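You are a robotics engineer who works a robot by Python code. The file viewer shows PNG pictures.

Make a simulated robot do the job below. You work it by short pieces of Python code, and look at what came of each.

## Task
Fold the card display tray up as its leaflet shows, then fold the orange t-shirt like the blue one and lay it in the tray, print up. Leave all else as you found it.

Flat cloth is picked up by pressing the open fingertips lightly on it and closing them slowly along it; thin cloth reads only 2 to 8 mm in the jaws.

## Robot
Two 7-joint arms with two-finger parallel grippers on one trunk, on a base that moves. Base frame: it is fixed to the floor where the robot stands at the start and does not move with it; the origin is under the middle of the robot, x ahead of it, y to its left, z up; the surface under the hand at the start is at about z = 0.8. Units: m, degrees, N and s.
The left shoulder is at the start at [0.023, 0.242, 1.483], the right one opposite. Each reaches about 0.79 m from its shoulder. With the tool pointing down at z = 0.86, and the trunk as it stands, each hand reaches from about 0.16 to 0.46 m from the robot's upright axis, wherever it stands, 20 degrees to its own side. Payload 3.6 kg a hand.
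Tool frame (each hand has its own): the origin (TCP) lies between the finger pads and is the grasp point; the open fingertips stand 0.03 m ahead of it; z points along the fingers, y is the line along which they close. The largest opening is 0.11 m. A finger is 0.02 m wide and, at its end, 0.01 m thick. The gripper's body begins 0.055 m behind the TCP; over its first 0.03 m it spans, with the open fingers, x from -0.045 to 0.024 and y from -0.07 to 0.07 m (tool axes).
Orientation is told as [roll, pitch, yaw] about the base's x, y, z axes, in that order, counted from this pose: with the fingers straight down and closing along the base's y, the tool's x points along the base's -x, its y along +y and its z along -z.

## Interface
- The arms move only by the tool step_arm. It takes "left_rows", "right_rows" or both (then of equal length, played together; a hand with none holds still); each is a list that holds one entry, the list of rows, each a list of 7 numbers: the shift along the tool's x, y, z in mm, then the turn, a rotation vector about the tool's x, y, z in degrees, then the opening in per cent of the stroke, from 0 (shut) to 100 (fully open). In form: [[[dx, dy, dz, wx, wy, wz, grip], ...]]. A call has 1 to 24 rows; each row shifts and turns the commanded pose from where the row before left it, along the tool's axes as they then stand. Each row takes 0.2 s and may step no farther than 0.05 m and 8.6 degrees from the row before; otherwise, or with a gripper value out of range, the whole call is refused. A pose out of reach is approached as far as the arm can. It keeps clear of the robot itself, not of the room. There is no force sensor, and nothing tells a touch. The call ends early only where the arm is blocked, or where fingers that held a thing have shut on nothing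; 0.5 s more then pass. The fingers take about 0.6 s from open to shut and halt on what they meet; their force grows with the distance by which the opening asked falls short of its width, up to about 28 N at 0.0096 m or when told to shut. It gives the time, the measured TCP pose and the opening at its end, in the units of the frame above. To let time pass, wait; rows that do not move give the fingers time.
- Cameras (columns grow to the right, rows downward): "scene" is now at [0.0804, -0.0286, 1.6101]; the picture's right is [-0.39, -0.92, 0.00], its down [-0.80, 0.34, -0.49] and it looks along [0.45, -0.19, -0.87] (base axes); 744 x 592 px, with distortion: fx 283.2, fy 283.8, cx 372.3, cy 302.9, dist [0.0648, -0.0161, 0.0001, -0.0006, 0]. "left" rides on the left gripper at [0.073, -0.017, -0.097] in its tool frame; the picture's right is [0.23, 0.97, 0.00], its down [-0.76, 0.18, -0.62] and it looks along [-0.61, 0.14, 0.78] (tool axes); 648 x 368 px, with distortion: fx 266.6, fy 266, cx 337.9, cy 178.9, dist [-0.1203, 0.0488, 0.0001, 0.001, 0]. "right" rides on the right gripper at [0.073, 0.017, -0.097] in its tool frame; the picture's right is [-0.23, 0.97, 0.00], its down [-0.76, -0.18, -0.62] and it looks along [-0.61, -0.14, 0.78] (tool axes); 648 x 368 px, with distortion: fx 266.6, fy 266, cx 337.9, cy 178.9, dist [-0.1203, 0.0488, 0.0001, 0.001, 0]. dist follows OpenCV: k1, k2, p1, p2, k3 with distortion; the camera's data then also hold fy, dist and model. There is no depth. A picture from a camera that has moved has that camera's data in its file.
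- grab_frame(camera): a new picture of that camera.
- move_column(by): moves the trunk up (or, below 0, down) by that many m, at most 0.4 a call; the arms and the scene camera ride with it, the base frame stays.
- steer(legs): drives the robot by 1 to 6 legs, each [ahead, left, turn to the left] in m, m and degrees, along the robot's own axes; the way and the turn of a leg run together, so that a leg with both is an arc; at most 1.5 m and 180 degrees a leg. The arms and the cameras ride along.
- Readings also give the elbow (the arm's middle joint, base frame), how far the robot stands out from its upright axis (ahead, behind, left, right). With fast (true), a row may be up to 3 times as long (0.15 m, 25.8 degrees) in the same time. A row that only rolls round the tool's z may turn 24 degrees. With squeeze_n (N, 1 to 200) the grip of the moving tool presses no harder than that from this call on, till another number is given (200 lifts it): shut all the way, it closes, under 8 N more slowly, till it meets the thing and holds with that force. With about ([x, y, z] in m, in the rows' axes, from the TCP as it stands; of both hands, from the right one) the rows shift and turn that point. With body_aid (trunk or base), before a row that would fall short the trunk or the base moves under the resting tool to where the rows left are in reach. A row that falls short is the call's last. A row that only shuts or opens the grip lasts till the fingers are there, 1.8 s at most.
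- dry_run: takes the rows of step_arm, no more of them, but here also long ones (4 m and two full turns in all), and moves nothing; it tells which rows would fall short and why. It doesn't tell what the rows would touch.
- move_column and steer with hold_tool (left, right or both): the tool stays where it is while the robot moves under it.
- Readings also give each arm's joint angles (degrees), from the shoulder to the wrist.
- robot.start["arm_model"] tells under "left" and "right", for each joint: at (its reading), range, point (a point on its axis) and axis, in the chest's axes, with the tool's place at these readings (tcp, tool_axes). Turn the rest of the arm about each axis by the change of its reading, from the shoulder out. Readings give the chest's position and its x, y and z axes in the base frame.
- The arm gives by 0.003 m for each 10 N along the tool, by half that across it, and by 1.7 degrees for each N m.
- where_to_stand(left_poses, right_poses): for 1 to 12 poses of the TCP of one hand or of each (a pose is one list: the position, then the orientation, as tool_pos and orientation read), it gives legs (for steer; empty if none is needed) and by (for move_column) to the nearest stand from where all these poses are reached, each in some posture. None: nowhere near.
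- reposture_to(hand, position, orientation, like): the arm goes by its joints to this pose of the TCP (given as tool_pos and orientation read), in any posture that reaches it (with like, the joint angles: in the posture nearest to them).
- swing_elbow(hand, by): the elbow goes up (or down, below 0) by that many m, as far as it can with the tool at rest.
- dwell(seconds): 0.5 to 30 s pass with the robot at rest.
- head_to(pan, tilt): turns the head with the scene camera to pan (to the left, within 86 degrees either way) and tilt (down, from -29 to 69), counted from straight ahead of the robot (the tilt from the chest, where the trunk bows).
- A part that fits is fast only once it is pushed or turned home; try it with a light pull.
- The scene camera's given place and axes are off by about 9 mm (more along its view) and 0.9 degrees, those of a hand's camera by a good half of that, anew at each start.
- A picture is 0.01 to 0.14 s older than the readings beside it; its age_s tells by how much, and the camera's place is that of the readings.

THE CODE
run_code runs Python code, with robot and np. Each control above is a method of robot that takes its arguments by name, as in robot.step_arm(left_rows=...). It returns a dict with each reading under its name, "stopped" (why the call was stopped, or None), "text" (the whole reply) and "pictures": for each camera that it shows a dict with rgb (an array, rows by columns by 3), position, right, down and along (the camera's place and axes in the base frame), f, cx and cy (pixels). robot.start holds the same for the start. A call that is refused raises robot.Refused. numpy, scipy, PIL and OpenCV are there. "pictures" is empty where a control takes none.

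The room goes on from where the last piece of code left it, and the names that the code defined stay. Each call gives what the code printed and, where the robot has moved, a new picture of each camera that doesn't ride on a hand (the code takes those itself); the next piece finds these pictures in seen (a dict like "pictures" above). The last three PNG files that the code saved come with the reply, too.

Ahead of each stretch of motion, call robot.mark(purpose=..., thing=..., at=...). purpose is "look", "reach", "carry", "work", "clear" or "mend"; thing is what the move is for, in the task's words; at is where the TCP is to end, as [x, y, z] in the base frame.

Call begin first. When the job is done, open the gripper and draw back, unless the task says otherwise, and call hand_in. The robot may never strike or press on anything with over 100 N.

Request:
begin()

```text
The code runs in /workdir/runs/start0.
clock: 0.0
left_tool_pos: [0.406, 0.0751, 0.998]
left_orientation: [-0.1, -0.4, 0.0]
left_width: 0.11
left_joint angles: [18.6, -4.9, -25.9, 75.6, 41.5, -114.9, 64.5]
left_elbow: [0.1441, 0.202, 1.1961]
right_tool_pos: [0.3769, -0.2833, 0.9926]
right_orientation: [0.2, 0.2, -0.2]
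right_width: 0.11
right_joint angles: [9.0, -7.0, 15.4, 89.9, 130.6, 119.2, 124.4]
right_elbow: [0.0969, -0.2111, 1.1799]
trunk travel left (down, up): [-0.596, 0.167]
robot x, y, heading: [0.0002, 0.0018, 0.2]
stands out: [0.46, 0.27, 0.3, 0.36]
chest position: [0.0032, -0.0001, 1.4823]
chest axes: [[1.0, 0.0, -0.0078], [0.0, 1.0, 0.0001], [0.0078, -0.0001, 1.0]]
head pan, tilt: [-23.2, 60.5]
at 0 s; pictures: scene
```

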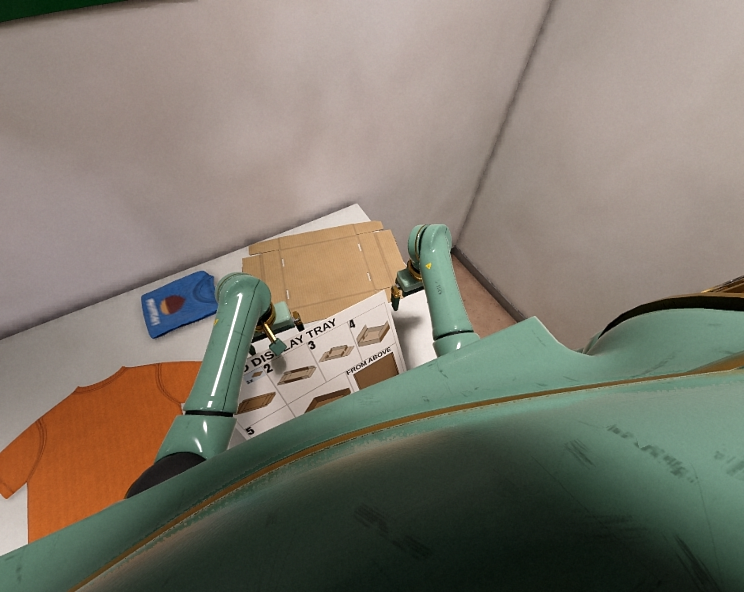

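```python
from PIL import Image
import cv2, json
def save(p,name,scale=1):
    im=Image.fromarray(p['rgb'])
    if scale!=1: im=im.resize((int(im.width*scale),int(im.height*scale)),Image.LANCZOS)
    im.save(name)
print(robot.start.keys())
print(robot.start['text'])
print(robot.start['arm_model'])
P={}
for c in ['left','right','scene']:
    r=robot.grab_frame(camera=c)
    P[c]=r['pictures'][c]
    print({k:v for k,v in P[c].items() if k!='rgb'})
    save(P[c],c+'.png',2)
```

```text
dict_keys(['stopped', 'text', 'clock', 'left_tool_pos', 'left_orientation', 'left_width', 'left_joint angles', 'left_elbow', 'right_tool_pos', 'right_orientation', 'right_width', 'right_joint angles', 'right_elbow', 'trunk travel left (down, up)', 'robot x, y, heading', 'stands out', 'chest position', 'chest axes', 'head pan, tilt', 'pictures', 'arm_model'])
clock: 0.0
left_tool_pos: [0.406, 0.0751, 0.998]
left_orientation: [-0.1, -0.4, 0.0]
left_width: 0.11
left_joint angles: [18.6, -4.9, -25.9, 75.6, 41.5, -114.9, 64.5]
left_elbow: [0.1441, 0.202, 1.1961]
right_tool_pos: [0.3769, -0.2833, 0.9926]
right_orientation: [0.2, 0.2, -0.2]
right_width: 0.11
right_joint angles: [9.0, -7.0, 15.4, 89.9, 130.6, 119.2, 124.4]
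right_elbow: [0.0969, -0.2111, 1.1799]
trunk travel left (down, up): [-0.596, 0.167]
robot x, y, heading: [0.0002, 0.0018, 0.2]
stands out: [0.46, 0.27, 0.3, 0.36]
chest position: [0.0032, -0.0001, 1.4823]
chest axes: [[1.0, 0.0, -0.0078], [0.0, 1.0, 0.0001], [0.0078, -0.0001, 1.0]]
head pan, tilt: [-23.2, 60.5]
{'left': {'at': [18.63, -4.95, -25.92, 75.64, 41.55, -114.87, 64.47], 'range': [[-66.0, 170.0], [-23.0, 147.0], [-147.0, 147.0], [2.0, 144.0], [-164.0, 164.0], [-164.0, 164.0], [-172.0, 172.0]], 'point': [[0.0195, 0.1738, 0.0002], [0.0195, 0.2418, 0.0002], [0.0494, 0.2337, -0.0881], [0.1434, 0.2022, -0.2848], [0.2287, 0.162, -0.3065], [0.4035, 0.0752, -0.291], [0.4043, 0.0751, -0.346]], 'axis': [[0.0, -1.0, 0.0001], [0.9475, 0.0, 0.3198], [-0.3186, 0.0863, 0.9439], [-0.439, -0.896, -0.0662], [-0.8929, 0.4433, -0.0792], [-0.7887, -0.373, 0.4888], [-0.0151, 0.0012, 0.9999]], 'slides': [False, False, False, False, False, False, False], 'tcp': [0.4064, 0.075, -0.481], 'tool_axes': [[-0.9999, -0.0005, -0.0151], [-0.0005, 1.0, -0.0012], [0.0151, -0.0012, -0.9999]]}, 'right': {'at': [9.04, -7.0, 15.43, 89.91, 130.65, 119.17, 124.41], 'range': [[-66.0, 170.0], [-23.0, 147.0], [-147.0, 147.0], [2.0, 144.0], [-164.0, 164.0], [-164.0, 164.0], [-172.0, 172.0]], 'point': [[0.0195, -0.1736, 0.0003], [0.0195, -0.2416, 0.0003], [0.0342, -0.2302, -0.0915], [0.0962, -0.2113, -0.3021], [0.1889, -0.2321, -0.3197], [0.3764, -0.2838, -0.2966], [0.3766, -0.2836, -0.3516]], 'axis': [[0.0, -1.0, 0.0001], [-0.9875, 0.0, -0.1574], [0.1563, 0.1218, -0.9802], [-0.2442, -0.9568, -0.1578], [0.9573, -0.2638, 0.1183], [0.7183, 0.488, -0.496], [0.0039, 0.0029, -1.0]], 'slides': [False, False, False, False, False, False, False], 'tcp': [0.3772, -0.2832, -0.4866], 'tool_axes': [[-1.0, 0.0038, -0.0039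], [0.0038, 1.0, 0.0029], [0.0039, 0.0029, -1.0]]}}
{'position': array([0.3329, 0.0587, 1.0959]), 'right': array([-0.2286,  0.9735, -0.0027]), 'down': array([0.7574, 0.1796, 0.6278]), 'along': array([ 0.6117,  0.1415, -0.7784]), 'f': 266.6, 'cx': 337.9, 'cy': 178.9, 'fy': 266.0, 'dist': array([-1.203e-01,  4.880e-02,  1.000e-04,  1.000e-03,  0.000e+00]), 'model': 'radial', 'age_s': 0.041}
{'position': array([ 0.3038, -0.2664,  1.0905]), 'right': array([0.2301, 0.9732, 0.0017]), 'down': array([ 0.7641, -0.1817,  0.619 ]), 'along': array([ 0.6028, -0.1411, -0.7854]), 'f': 266.6, 'cx': 337.9, 'cy': 178.9, 'fy': 266.0, 'dist': array([-1.203e-01,  4.880e-02,  1.000e-04,  1.000e-03,  0.000e+00]), 'model': 'radial', 'age_s': 0.037}
{'position': array([ 0.0804, -0.0286,  1.6101]), 'right': array([-3.936e-01, -9.193e-01,  1.000e-04]), 'down': array([-0.8006,  0.3427, -0.4915]), 'along': array([ 0.4518, -0.1935, -0.8709]), 'f': 283.2, 'cx': 372.3, 'cy': 302.9, 'fy': 283.8, 'dist': array([ 0.0648, -0.0161,  0.0001, -0.0006,  0.    ]), 'model': 'radial', 'age_s': 0.035}
at 0 s; pictures: left.png, right.png, scene.png
```

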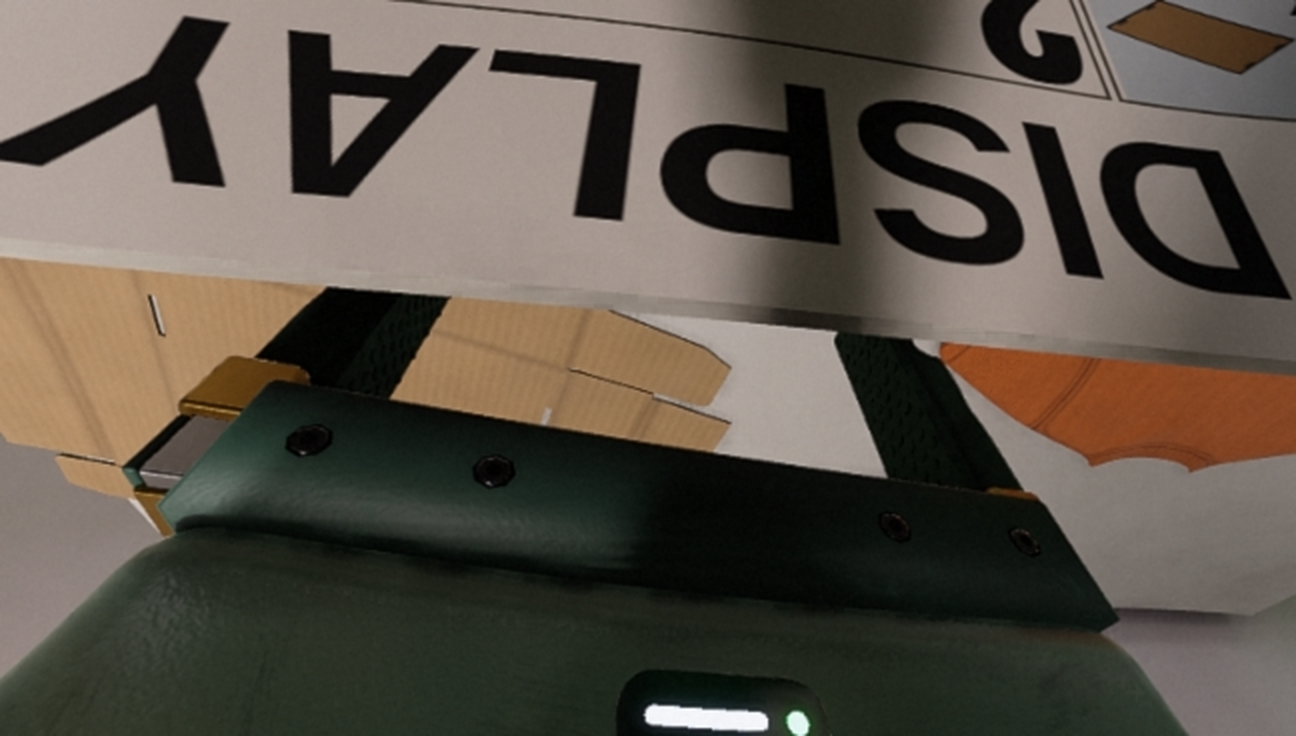

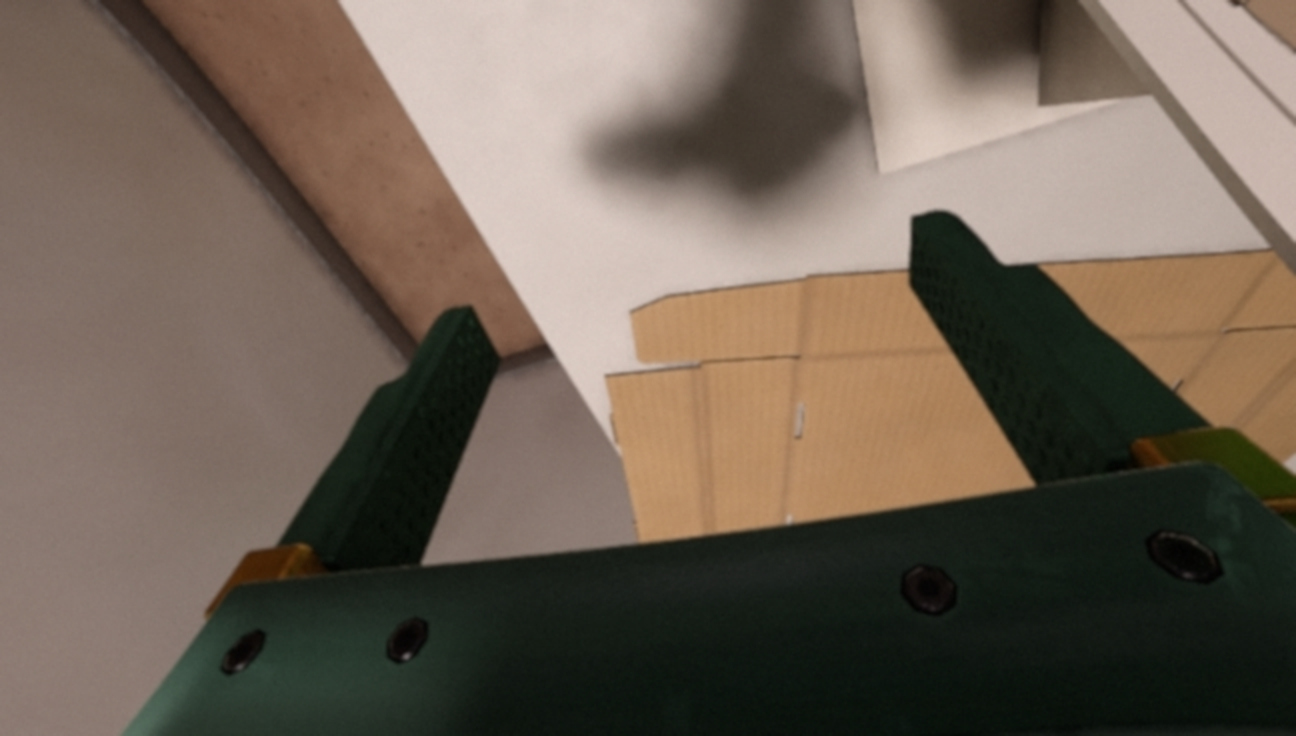

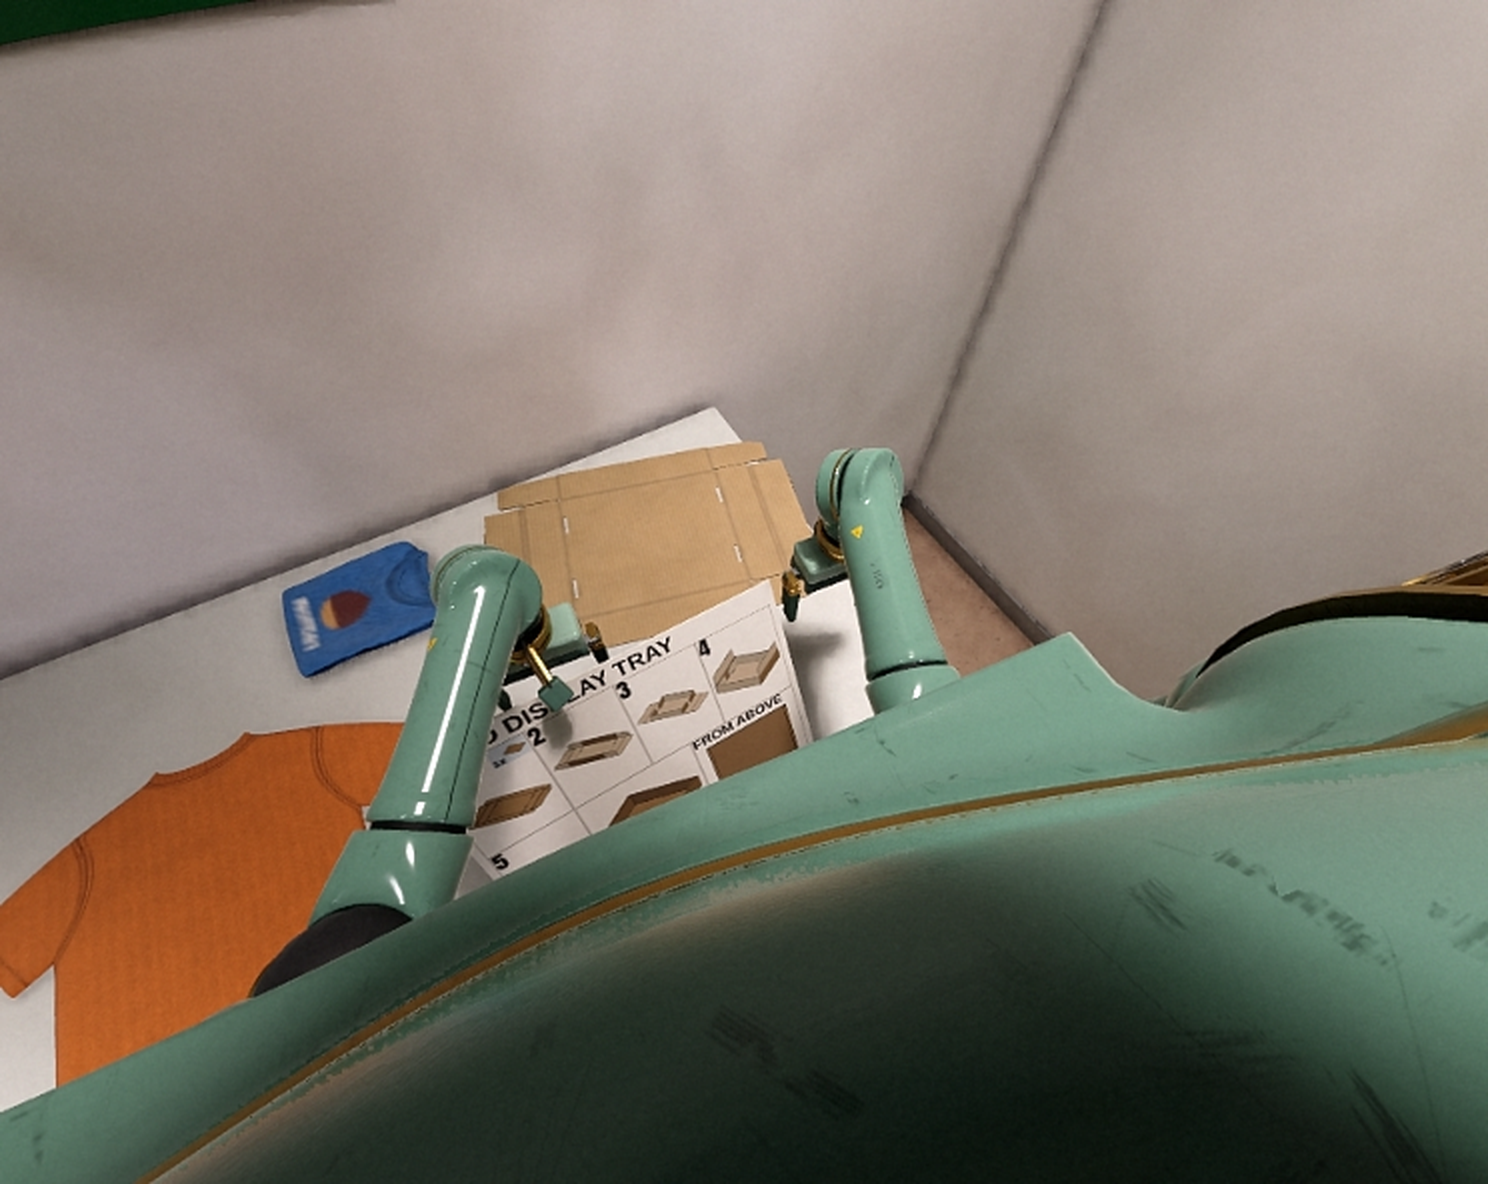

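```python
from scipy.spatial.transform import Rotation as Rot
def K(p): return np.array([[p['f'],0,p['cx']],[0,p.get('fy',p['f']),p['cy']],[0,0,1.]])
def Rc(p):
    M=np.array([p['right'],p['down'],p['along']],float)
    U,_,V=np.linalg.svd(M); return U@V
def ray(p,uv):
    uv=np.array(uv,float).reshape(-1,1,2)
    n=cv2.undistortPointsIter(uv,K(p),np.array(p['dist'],float),None,None,(3,100,1e-9)).reshape(-1,2)
    d=np.c_[n,np.ones(len(n))]@Rc(p)
    return d/np.linalg.norm(d,axis=1)[:,None]
def onz(p,uv,z=0.8):
    d=ray(p,uv); o=np.array(p['position'])
    return o+d*((z-o[2])/d[:,2])[:,None]
def proj(p,X):
    X=np.array(X,float).reshape(-1,3)
    c=(X-np.array(p['position']))@Rc(p).T
    x=c[:,0]/c[:,2]; y=c[:,1]/c[:,2]
    k1,k2,p1,p2,k3=p['dist']; r2=x*x+y*y
    f=1+k1*r2+k2*r2**2+k3*r2**3
    xd=x*f+2*p1*x*y+p2*(r2+2*x*x); yd=y*f+p1*(r2+2*y*y)+2*p2*x*y
    uv=np.c_[p['f']*xd+p['cx'],p.get('fy',p['f'])*yd+p['cy']]
    uv[(c[:,2]<=0)|(r2>4.0)]=-1e4
    return uv
def tri(ps,uvs):
    A=np.zeros((3,3));b=np.zeros(3);L=[]
    for p,uv in zip(ps,uvs):
        d=ray(p,uv)[0];o=np.array(p['position']);M=np.eye(3)-np.outer(d,d);A+=M;b+=M@o;L.append((M,o))
    X=np.linalg.solve(A,b)
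    return X,[round(float(np.linalg.norm(M@(X-o))),4) for M,o in L]
def top(p,x0,x1,y0,y1,z=0.8,res=0.001,grid=0.05,name=None):
    # picture: up = +x, left = +y
    xs=np.arange(x1,x0,-res); ys=np.arange(y1,y0,-res)
    Y,X=np.meshgrid(ys,xs)
    uv=proj(p,np.c_[X.ravel(),Y.ravel(),np.full(X.size,z)]).astype(np.float32)
    im=cv2.remap(p['rgb'],uv[:,0].reshape(X.shape),uv[:,1].reshape(X.shape),cv2.INTER_CUBIC)
    im=np.ascontiguousarray(im)
    if grid:
        ov=im.copy()
        for x in np.arange(np.ceil(x0/grid)*grid,x1,grid):
            r=int(round((x1-x)/res)); cv2.line(ov,(0,r),(im.shape[1],r),(0,255,255),1); cv2.putText(im,'%.2f'%x,(2,r-2),0,0.4,(255,255,0),1); cv2.putText(ov,'%.2f'%x,(2,r-2),0,0.4,(255,255,0),1)
        for y in np.arange(np.ceil(y0/grid)*grid,y1,grid):
            c=int(round((y1-y)/res)); cv2.line(ov,(c,0),(c,im.shape[0]),(0,255,255),1); cv2.putText(im,'%.2f'%y,(c+2,12),0,0.4,(255,255,0),1); cv2.putText(ov,'%.2f'%y,(c+2,12),0,0.4,(255,255,0),1)
        im=cv2.addWeighted(im,0.75,ov,0.25,0)
    if name: Image.fromarray(im).save(name)
    return im
def crop(p,u0,v0,u1,v1,s,name):
    im=Image.fromarray(p['rgb'][v0:v1,u0:u1]); im=im.resize((im.width*s,im.height*s),Image.BICUBIC); im.save(name)
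S0=P['scene']; L0=P['left']; R0=P['right']
top(S0,0.0,0.95,-0.6,0.95,name='a.png')
crop(S0,210,190,450,450,5,'b.png')
top(R0,0.2,0.9,-0.6,0.2,name='c.png')
```

```text
at 0 s; pictures: a.png, b.png, c.png
```

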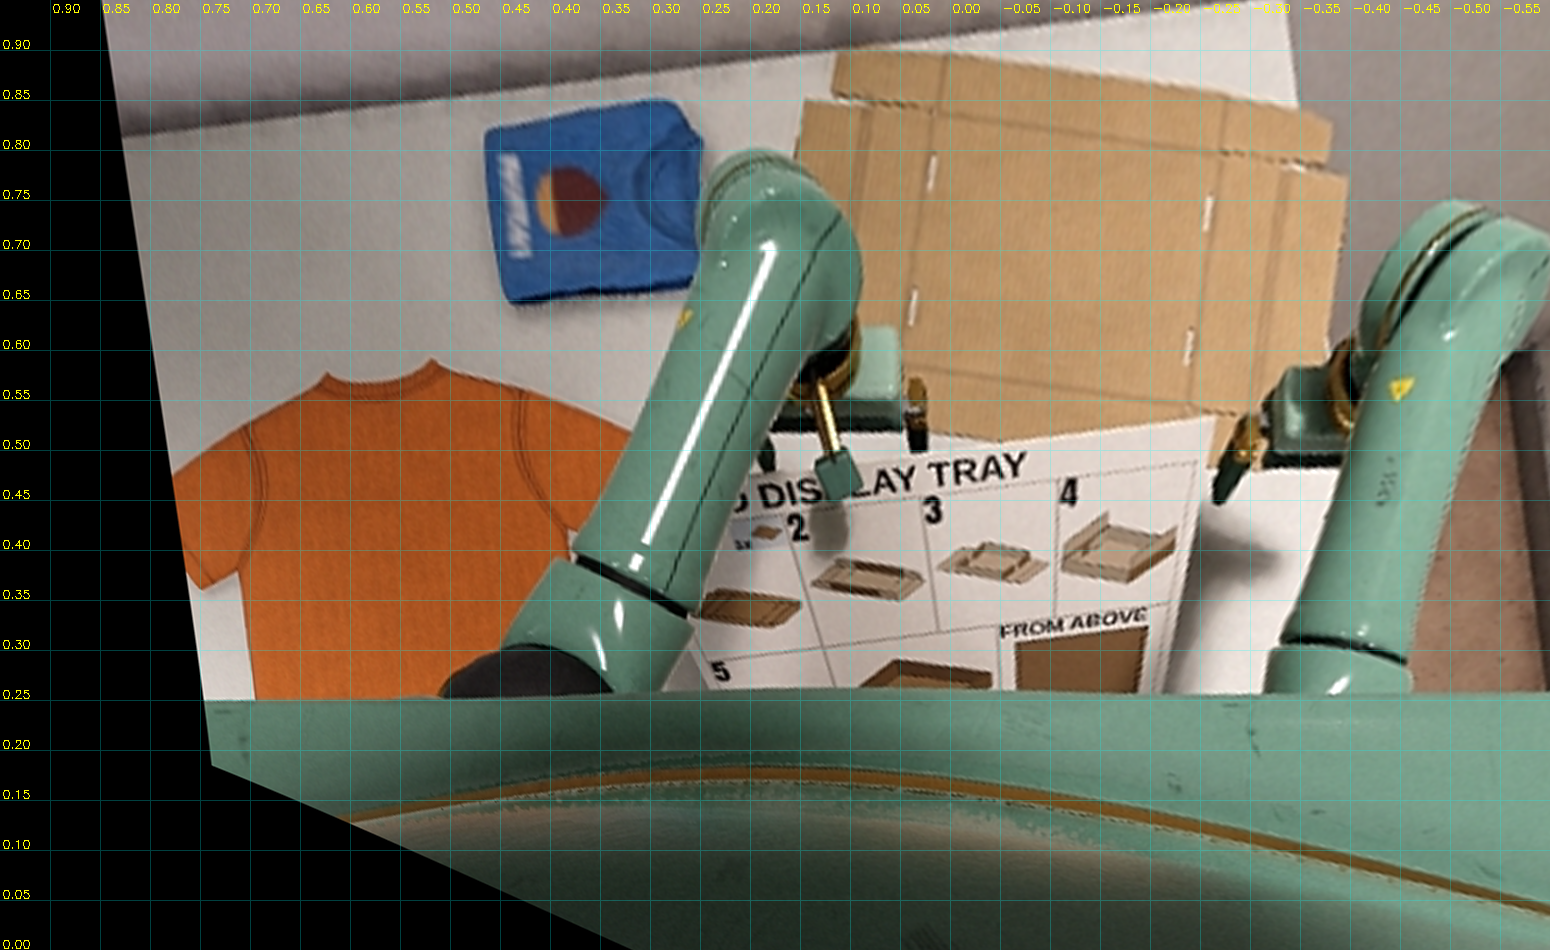

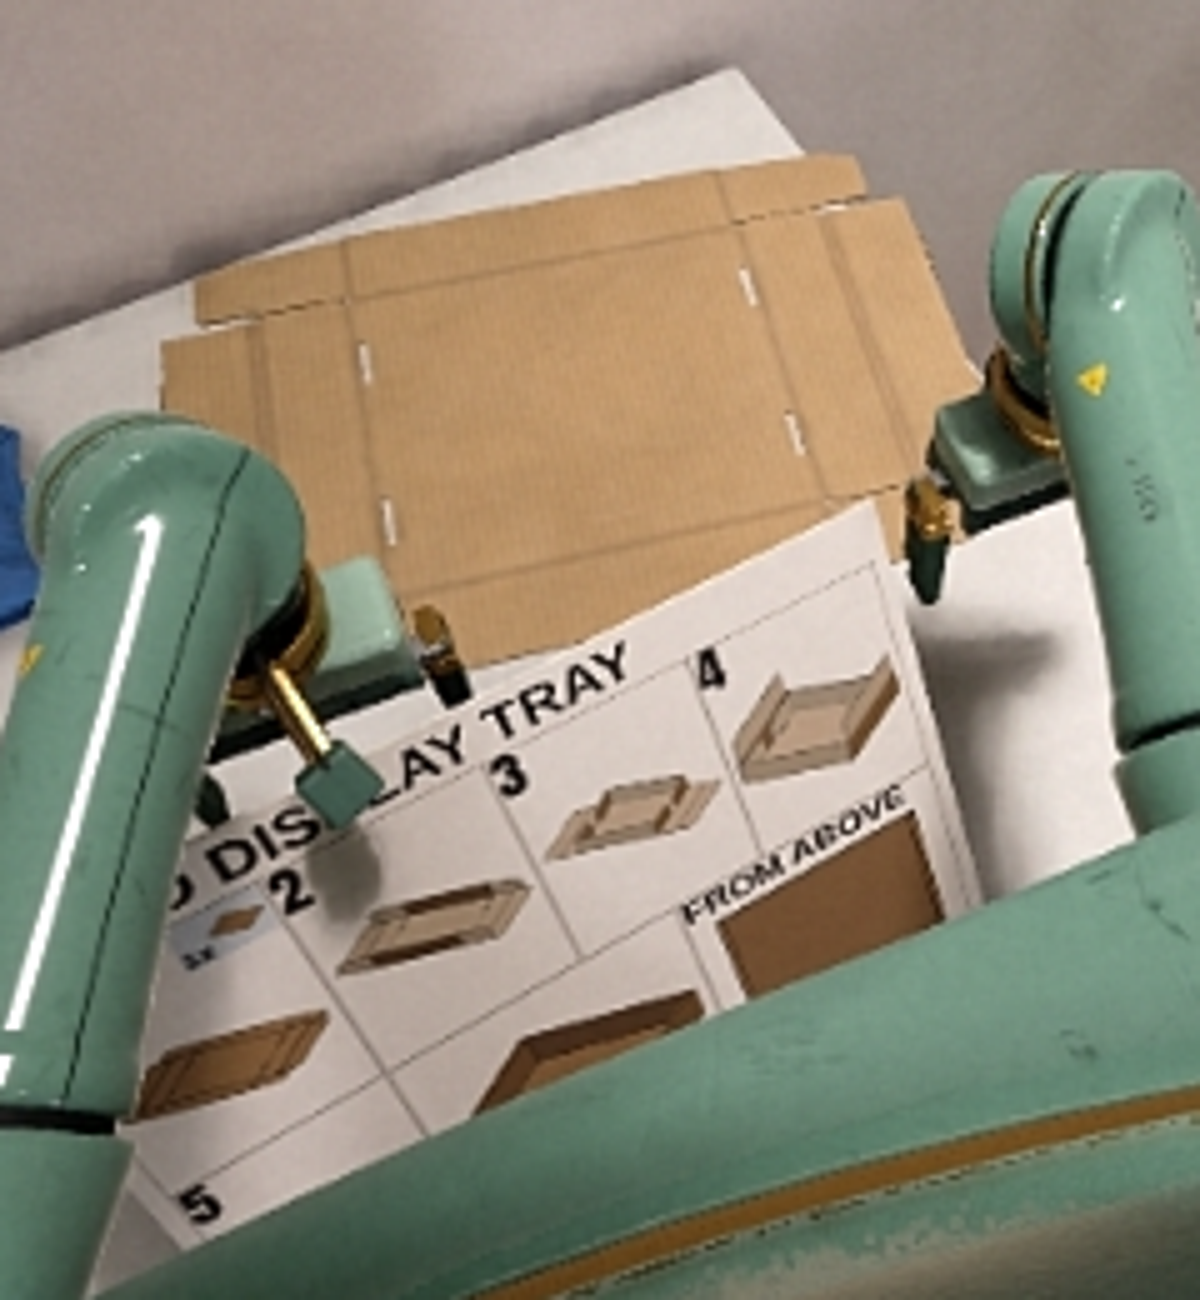

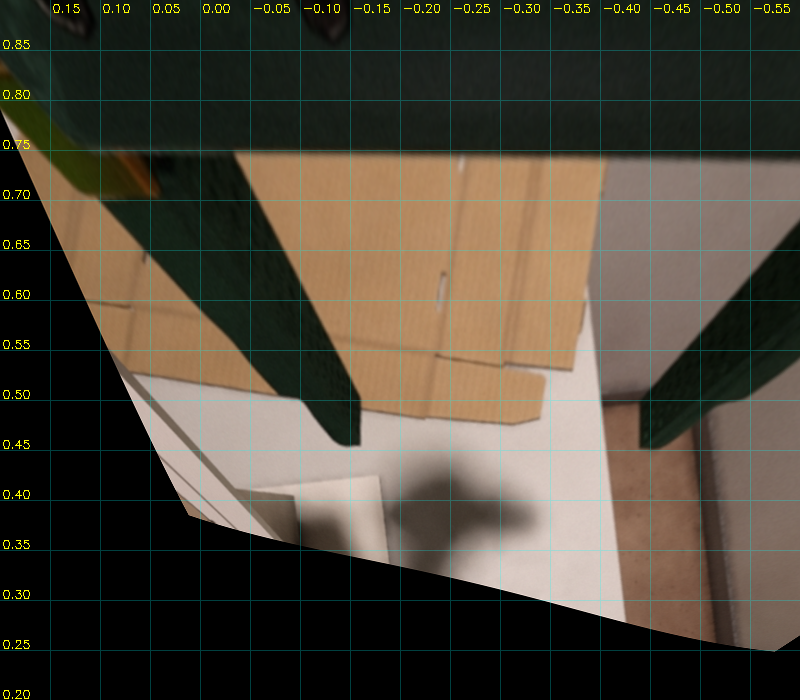

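```python
print('corner',onz(S0,[[453,250],[516,322]],0.0), onz(R0,[[212,185],[70,0]],0.0))
# leaflet top edge: plane from scene & left cam
def plane(p,a,b):
    d=ray(p,[a,b]); n=np.cross(d[0],d[1]); n/=np.linalg.norm(n); return n,n@p['position']
n,c=plane(L0,[5,129],[640,187])
for uv in [[385,290],[330,317],[255,354]]:
    d=ray(S0,uv)[0];o=S0['position'];t=(c-n@o)/(n@d);print(o+t*d)
robot.mark(purpose='look',thing='the table with the shirts',at=[0.406,0.075,0.998])
r=robot.head_to(pan=35,tilt=52)
print(r['text'])
S1=r['pictures']['scene'] if r['pictures'] else robot.grab_frame(camera='scene')['pictures']['scene']
top(S1,-0.1,1.0,-0.3,1.4,name='a.png')
```

```text
corner [[ 1.08918467 -1.09644611  0.        ]
 [ 0.44020168 -1.15241721  0.        ]] [[ 1.02318613 -1.13947543  0.        ]
 [ 0.13047986 -1.20325033  0.        ]]
[ 0.3760228  -0.18586242  1.07698654]
[ 0.36452159 -0.05241946  1.06978114]
[0.34844111 0.11001893 1.06404097]
clock: 1.7
left_tool_pos: [0.406, 0.0751, 0.998]
left_orientation: [-0.1, -0.4, 0.0]
left_width: 0.11
left_joint angles: [18.6, -4.9, -25.9, 75.6, 41.5, -114.9, 64.5]
left_elbow: [0.1441, 0.202, 1.1961]
right_tool_pos: [0.3769, -0.2833, 0.9926]
right_orientation: [0.2, 0.2, -0.2]
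right_width: 0.11
right_joint angles: [9.0, -7.0, 15.4, 89.9, 130.6, 119.2, 124.4]
right_elbow: [0.0969, -0.2111, 1.1799]
trunk travel left (down, up): [-0.596, 0.167]
robot x, y, heading: [0.0002, 0.0018, 0.2]
stands out: [0.46, 0.27, 0.3, 0.36]
chest position: [0.0032, -0.0001, 1.4823]
chest axes: [[1.0, 0.0, -0.0078], [0.0, 1.0, 0.0001], [0.0078, -0.0001, 1.0]]
head pan, tilt: [34.9, 52.0]
at 2 s; pictures: scene, a.png
```

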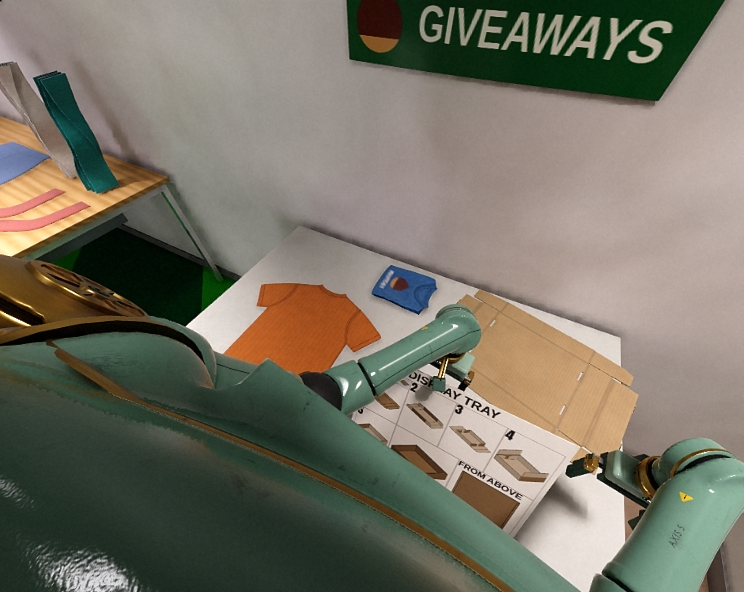

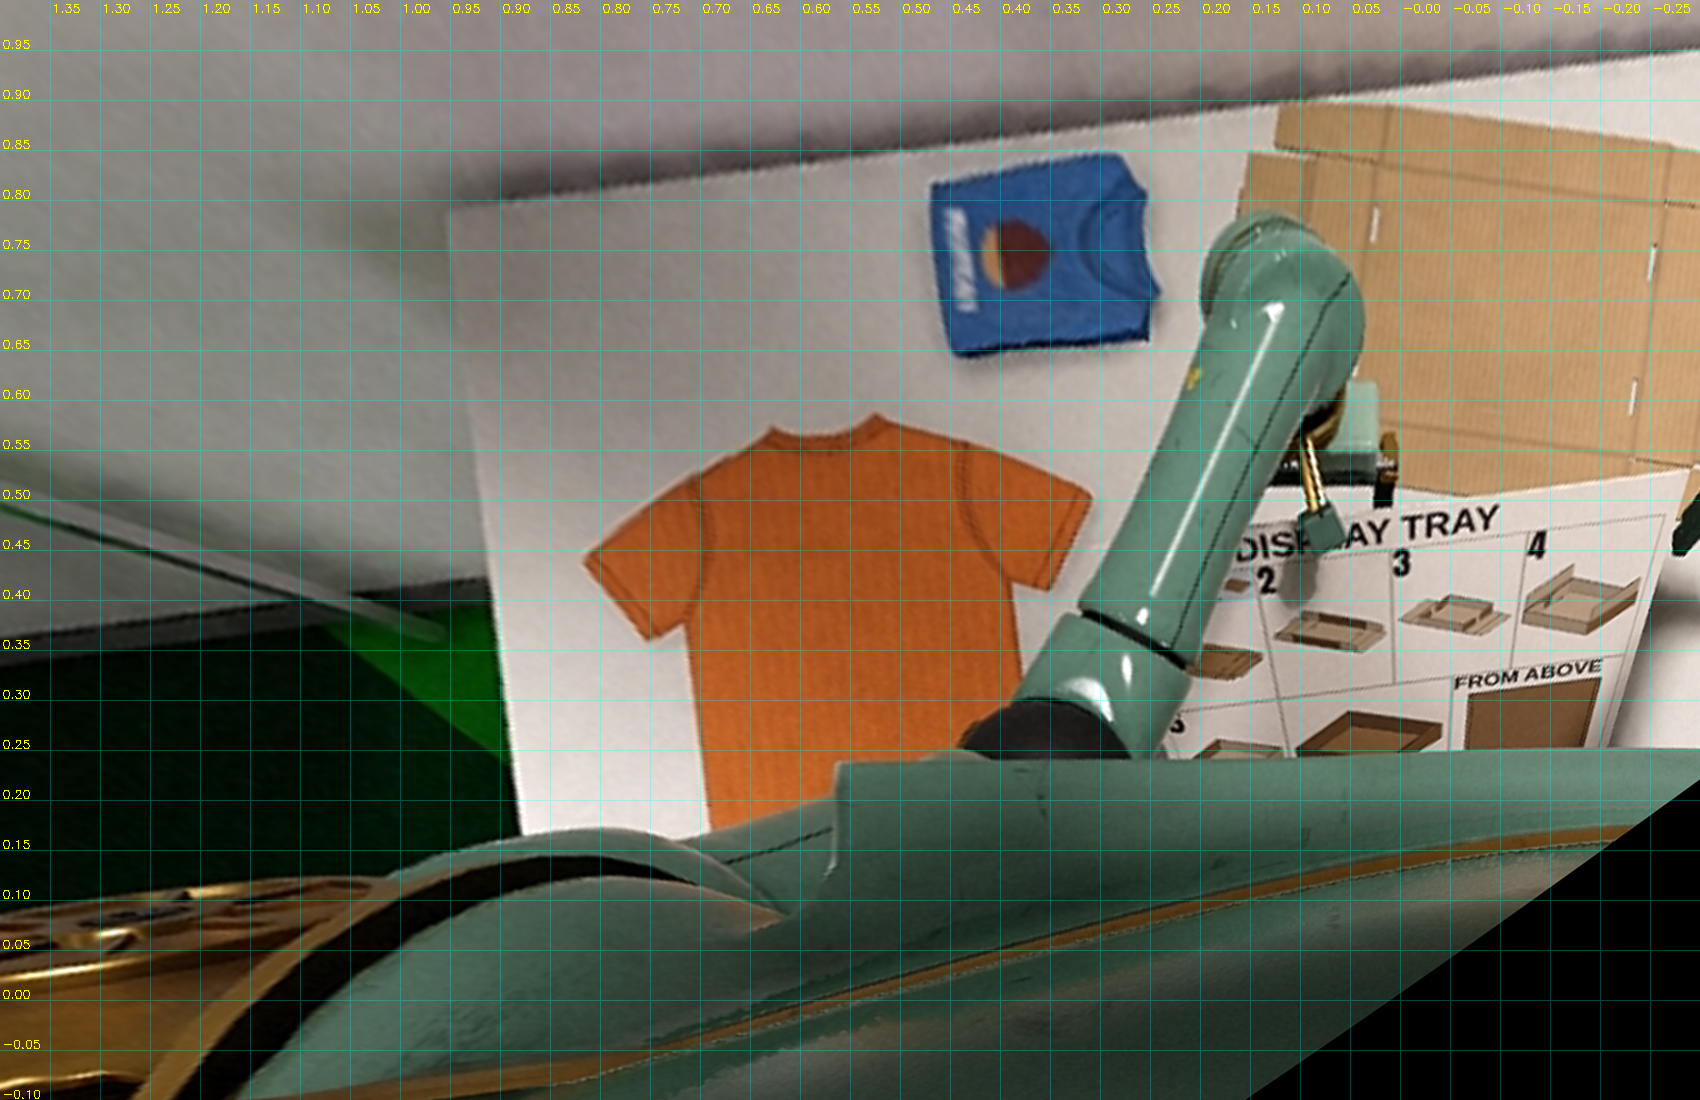

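```python
from scipy.spatial.transform import Slerp
RB=np.diag([-1.,1,-1])
def o2R(o): return Rot.from_euler('xyz',o,degrees=True).as_matrix()@RB
def R2o(R): return Rot.from_matrix(R@RB.T).as_euler('xyz',degrees=True)
ST={'r':r}; CMD={}; GR={'left':100.,'right':100.}
def sync(r,hands=('left','right')):
    ST['r']=r
    for h in hands: CMD[h]=(np.array(r[h+'_tool_pos'],float),o2R(r[h+'_orientation']))
sync(r)
def brief(r):
    print('stopped:',r['stopped'],'t',r['clock'],'base',r['robot x, y, heading'],'chest',r['chest position'])
    for h in ('left','right'):
        e=np.array(r[h+'_tool_pos'])-CMD[h][0]
        print(' ',h,r[h+'_tool_pos'],r[h+'_orientation'],'w',r[h+'_width'],'err mm',np.round(e*1000,1),'elb',r[h+'_elbow'],'q',r[h+'_joint angles'])
def seg(p0,R0,g0,p1,R1,g1,n):
    sl=Slerp([0,1],Rot.from_matrix([R0,R1]))
    return [(p0+(p1-p0)*t,sl(t).as_matrix(),g0+(g1-g0)*t) for t in np.arange(1,n+1)/n]
def nsteps(p0,R0,p1,R1,v=0.045,w=8.0):
    a=np.degrees(Rot.from_matrix(R0.T@R1).magnitude())
    return max(1,int(np.ceil(np.linalg.norm(p1-p0)/v-1e-6)),int(np.ceil(a/w-1e-6)))
def path(h,wps,start=None):
    # wps: (pos,R or None,grip or None,[step m or int n])
    p,R,g=start if start else (CMD[h][0],CMD[h][1],GR[h]); out=[]
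    for w in wps:
        p1=p if w[0] is None else np.array(w[0],float); R1=R if len(w)<2 or w[1] is None else w[1]; g1=g if len(w)<3 or w[2] is None else w[2]
        v=w[3] if len(w)>3 else 0.045
        n=max(v,nsteps(p,R,p1,R1,0.049,8.4)) if isinstance(v,int) else nsteps(p,R,p1,R1,v)
        out+=seg(p,R,g,p1,R1,g1,n); p,R,g=p1,R1,g1
    return out
def torows(h,poses,start=None):
    p,R=start if start else CMD[h]; rows=[]
    for p1,R1,g in poses:
        rows.append([*map(float,R.T@(p1-p)*1000),*map(float,Rot.from_matrix(R.T@R1).as_rotvec(degrees=True)),float(np.clip(g,0,100))]); p,R=p1,R1
    return rows
def play(L=None,R=None,quiet=False,**kw):
    D={k:list(v) for k,v in (('left',L),('right',R)) if v}
    n=max(len(v) for v in D.values())
    for h in D: D[h]+= [D[h][-1]]*(n-len(D[h]))
    k=int(np.ceil(n/24)); m=int(np.ceil(n/k))
    for i in range(0,n,m):
        r=robot.step_arm(**{h+'_rows':[torows(h,D[h][i:i+m])] for h in D},**kw)
        ST['r']=r
        for h in D:
            p,Rr,g=D[h][i:i+m][-1]; CMD[h]=(p,Rr); GR[h]=g
        if r['stopped']:
            brief(r); print(r['text']); sync(r,list(D)); return r
    if not quiet: brief(r)
    return r
def dry(L=None,R=None):
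    D={k:list(v) for k,v in (('left',L),('right',R)) if v}
    n=max(len(v) for v in D.values())
    for h in D: D[h]+= [D[h][-1]]*(n-len(D[h]))
    idx=list(range(n)) if n<=24 else sorted(set(np.round(np.linspace(0,n-1,24)).astype(int)))
    r=robot.dry_run(**{h+'_rows':[torows(h,[D[h][i] for i in idx])] for h in D})
    print(r['text']); return r
def grab(c): return robot.grab_frame(camera=c)['pictures'][c]
D0=o2R([0,0,0])
Lp=path('left',[([0.41,0.08,1.13],D0),([0.39,0.13,1.17],D0),([0.33,0.26,1.18],D0)])
Rp=path('right',[([0.377,-0.29,1.11],D0),([0.33,-0.28,1.18],D0,None,5)])
dry(Lp,Rp)
```

```text
every row is in reach
at 2 s; pictures: scene
```

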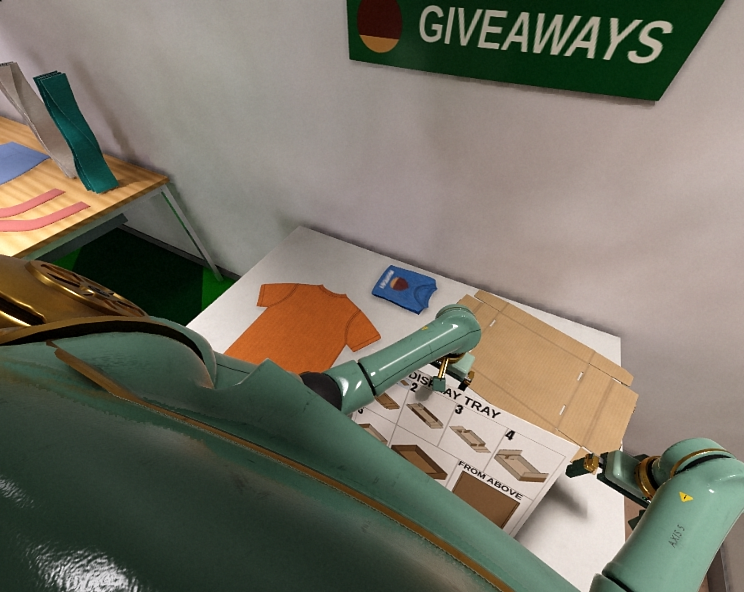

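```python
robot.mark(purpose='look',thing='leaflet',at=[0.08,0.26,1.18])
r=play(Lp,Rp)
L1=grab('left'); R1=grab('right')
r=robot.steer(legs=[[-0.25,0,0]]); sync(r); brief(r)
r=robot.head_to(pan=0,tilt=50)
S2=grab('scene'); L2=grab('left'); R2=grab('right')
save(S2,'a.png',2); save(L2,'b.png',2); save(R2,'c.png',2)
```

```text
stopped: None t 5.6 base [0.0002, 0.0018, 0.2] chest [0.0033, -0.0002, 1.4825]
  left [0.3298, 0.2594, 1.18] [-0.1, -0.1, 0.1] w 0.11 err mm [-0.2 -0.6  0. ] elb [0.157, 0.4922, 1.3501] q [40.6, 57.4, -54.7, 125.6, 105.0, -119.0, 99.0]
  right [0.3291, -0.2791, 1.1805] [-0.1, -0.2, 0.1] w 0.11 err mm [-0.9  0.9  0.5] elb [0.114, -0.434, 1.2531] q [15.8, 39.7, -19.1, 125.5, 155.2, 163.5, 146.7]
stopped: None t 8.1 base [-0.2515, -0.0008, 0.3] chest [-0.2483, 0.0002, 1.4826]
  left [0.0782, 0.2599, 1.18] [-0.1, 0.0, 0.1] w 0.11 err mm [0. 0. 0.] elb [-0.0951, 0.4922, 1.35] q [40.6, 57.4, -54.7, 125.6, 105.0, -119.0, 99.0]
  right [0.0779, -0.279, 1.1802] [-0.1, -0.1, 0.1] w 0.11 err mm [0. 0. 0.] elb [-0.1381, -0.4329, 1.2519] q [15.8, 39.6, -19.1, 125.4, 155.2, 163.4, 146.7]
at 10 s; pictures: scene, a.png, b.png, c.png
```

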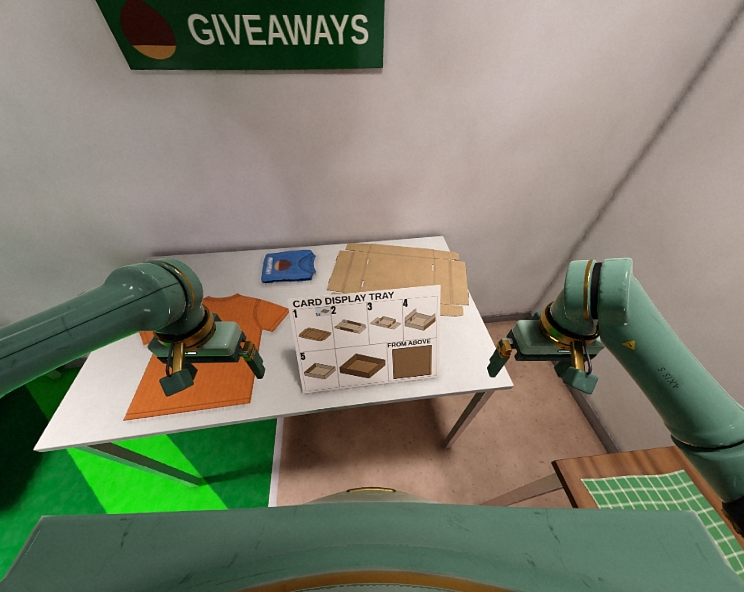

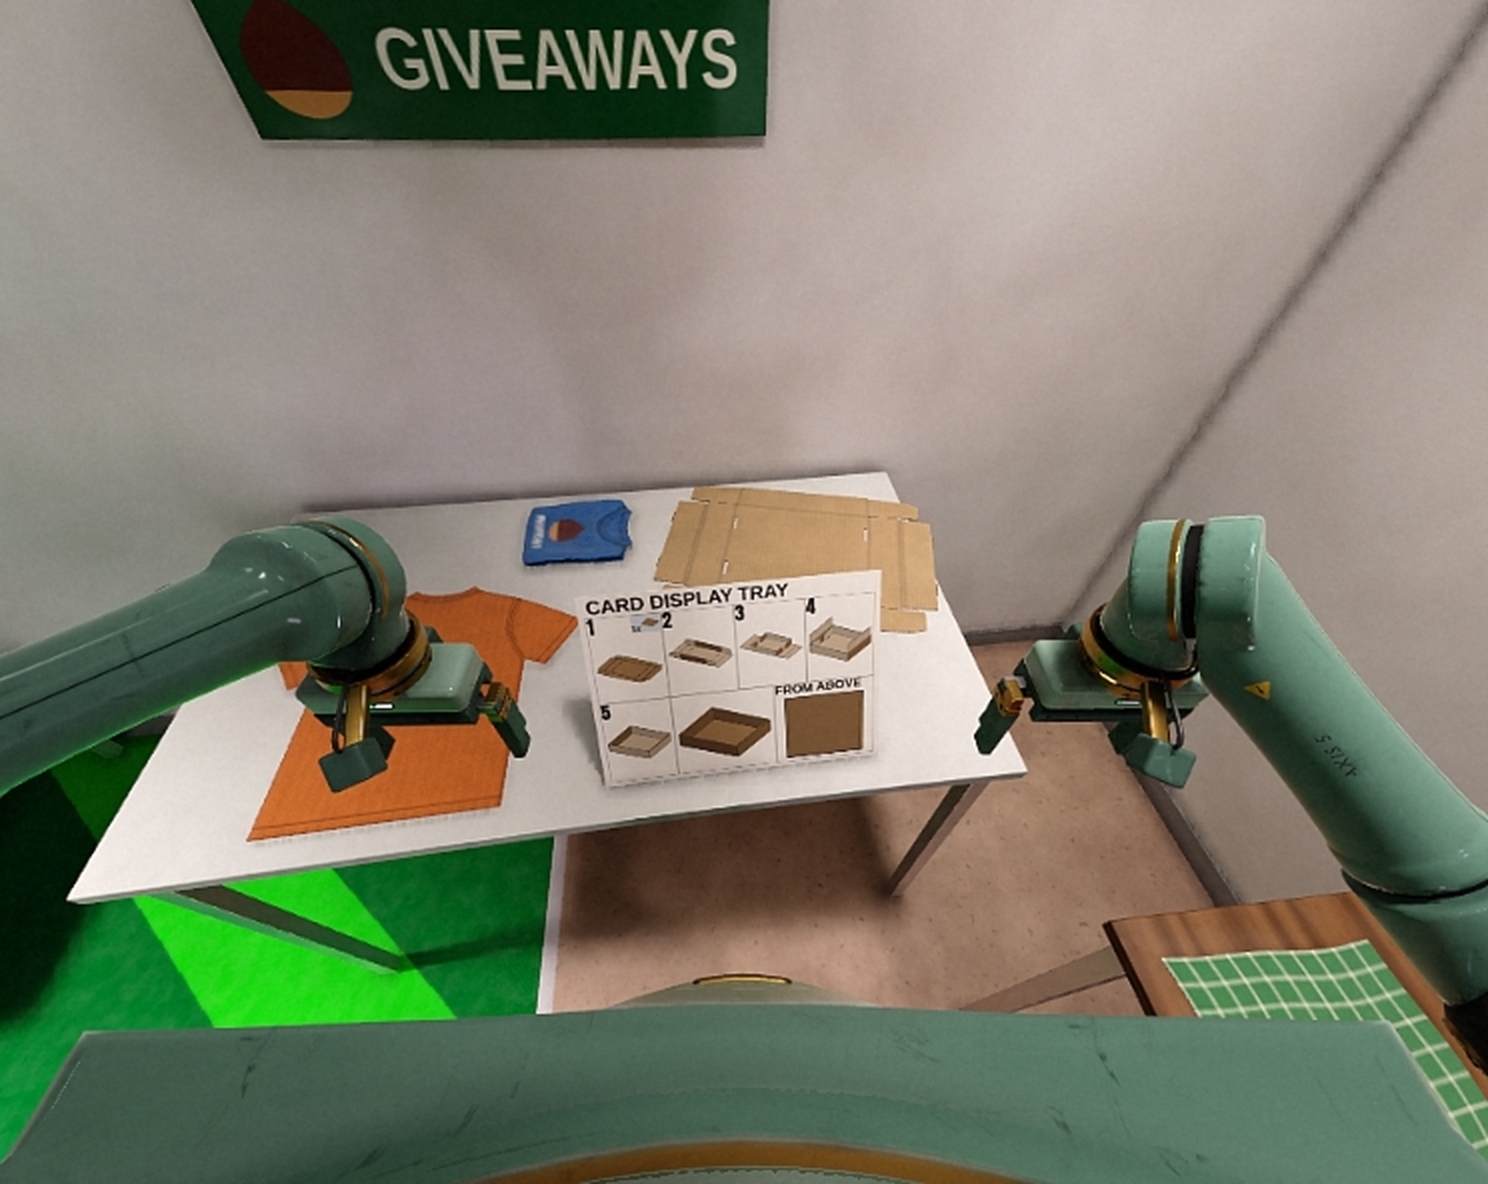

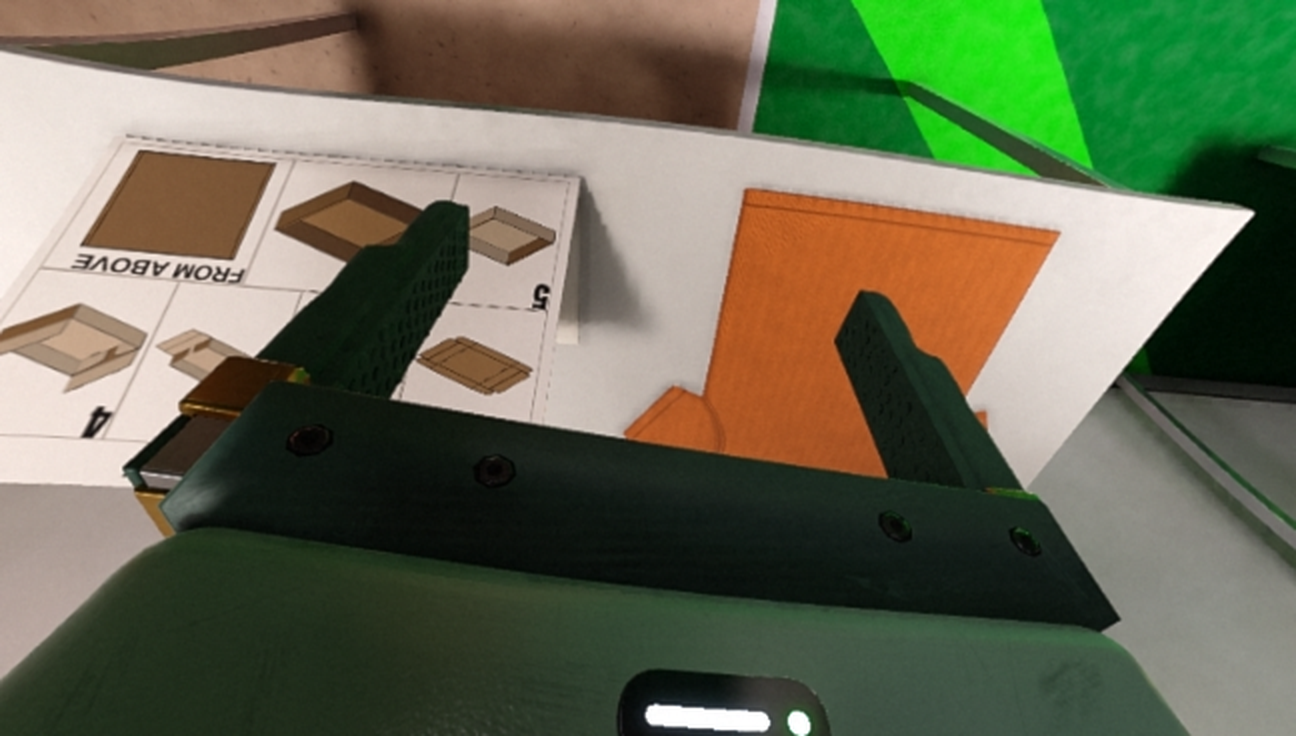

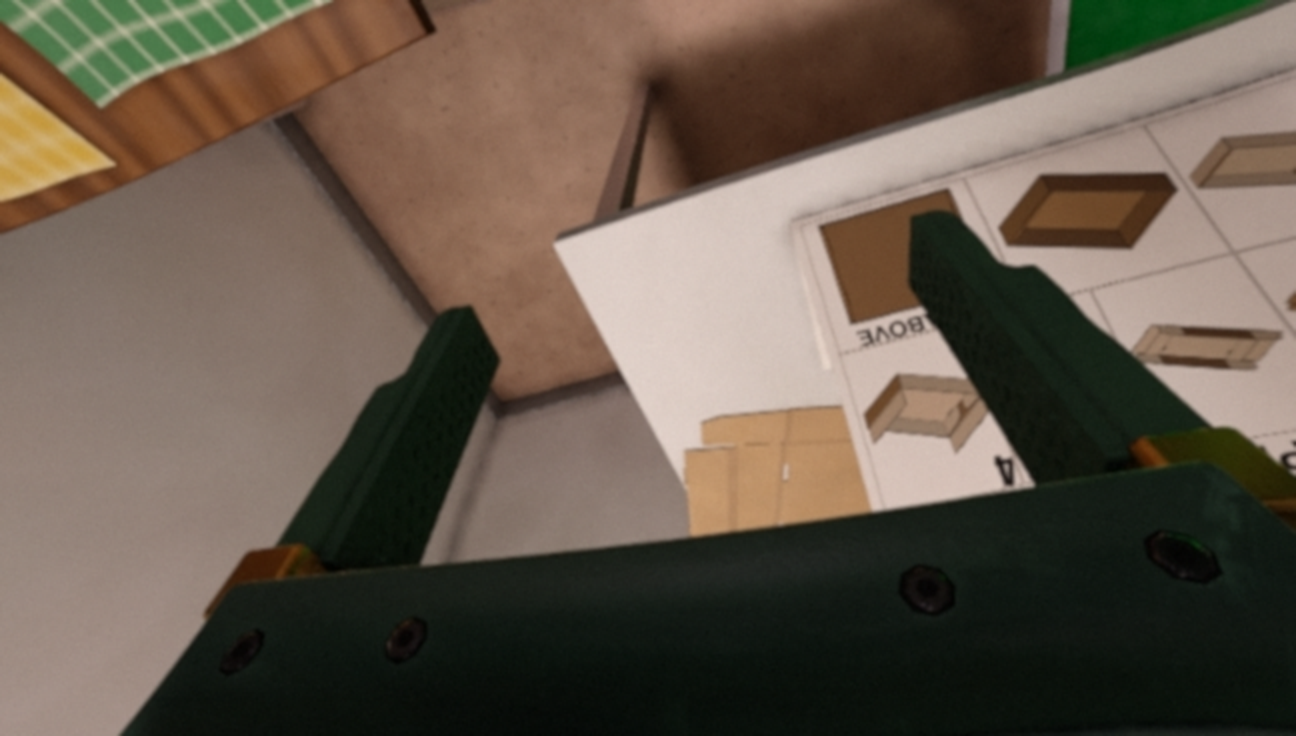

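```python
top(S2,-0.3,1.1,-1.2,1.1,res=0.0015,grid=0.1,name='a.png')
print('wood corner',tri([S2,R2],[[552,461],[218,15]]))
print('table corner',tri([S2,R2],[[513,385],[277,120]]), tri([S2,L2],[[34,450],[627,105]]))
print('leg foot',tri([S2,R2],[[446,447],[326,42]]), onz(S2,[[446,447],[200,484],[481,503]],0))
print('leaflet BR',tri([S2,L2,R2],[[439,378],[63,68],[397,111]]),'BL',tri([S2,L2],[[304,393],[290,89]]))
print('leaflet TR',tri([S2,S0,S1],[[440,285],[385,290],[580,446]]))
# rectify the leaflet from several views
A,_=tri([S2,L2,R2],[[439,378],[63,68],[397,111]]);B,_=tri([S2,L2],[[304,393],[290,89]]);C,_=tri([S2,S0,S1],[[440,285],[385,290],[580,446]])
def rect(p,O,U,V,W,H):
    u,v=np.meshgrid(np.linspace(0,1,W),np.linspace(1,0,H))
    X=O+u.ravel()[:,None]*U+v.ravel()[:,None]*V
    uv=proj(p,X).astype(np.float32)
    return cv2.remap(p['rgb'],uv[:,0].reshape(H,W),uv[:,1].reshape(H,W),cv2.INTER_CUBIC)
ims=[rect(p,B,A-B,C-A,900,700) for p in (S2,S1,L2,R2)]
Image.fromarray(np.vstack([np.hstack(ims[:2]),np.hstack(ims[2:])])).save('b.png')
crop(S2,285,280,450,400,9,'c.png')
```

```text
wood corner (array([ 0.00761831, -0.43949532,  0.83728271]), [0.0057, 0.0057])
table corner (array([ 0.23335509, -0.45093597,  0.74680267]), [0.0065, 0.0065]) (array([0.06752206, 0.92707993, 0.73467334]), [0.0004, 0.0004])
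leg foot (array([ 0.21388237, -0.36195362,  0.08705891]), [0.0019, 0.0019]) [[ 0.23655157 -0.38173112  0.        ]
 [ 0.08634126  0.81936894  0.        ]
 [ 0.00827165 -0.50123544  0.        ]]
leaflet BR (array([ 0.22982742, -0.2019353 ,  0.81704611]), [0.0016, 0.0016, 0.0003]) BL (array([0.18080946, 0.19834692, 0.82251934]), [0.0014, 0.0014])
leaflet TR (array([ 0.39518714, -0.19046397,  1.04737783]), [0.0021, 0.005, 0.0029])
at 10 s; pictures: a.png, b.png, c.png
```

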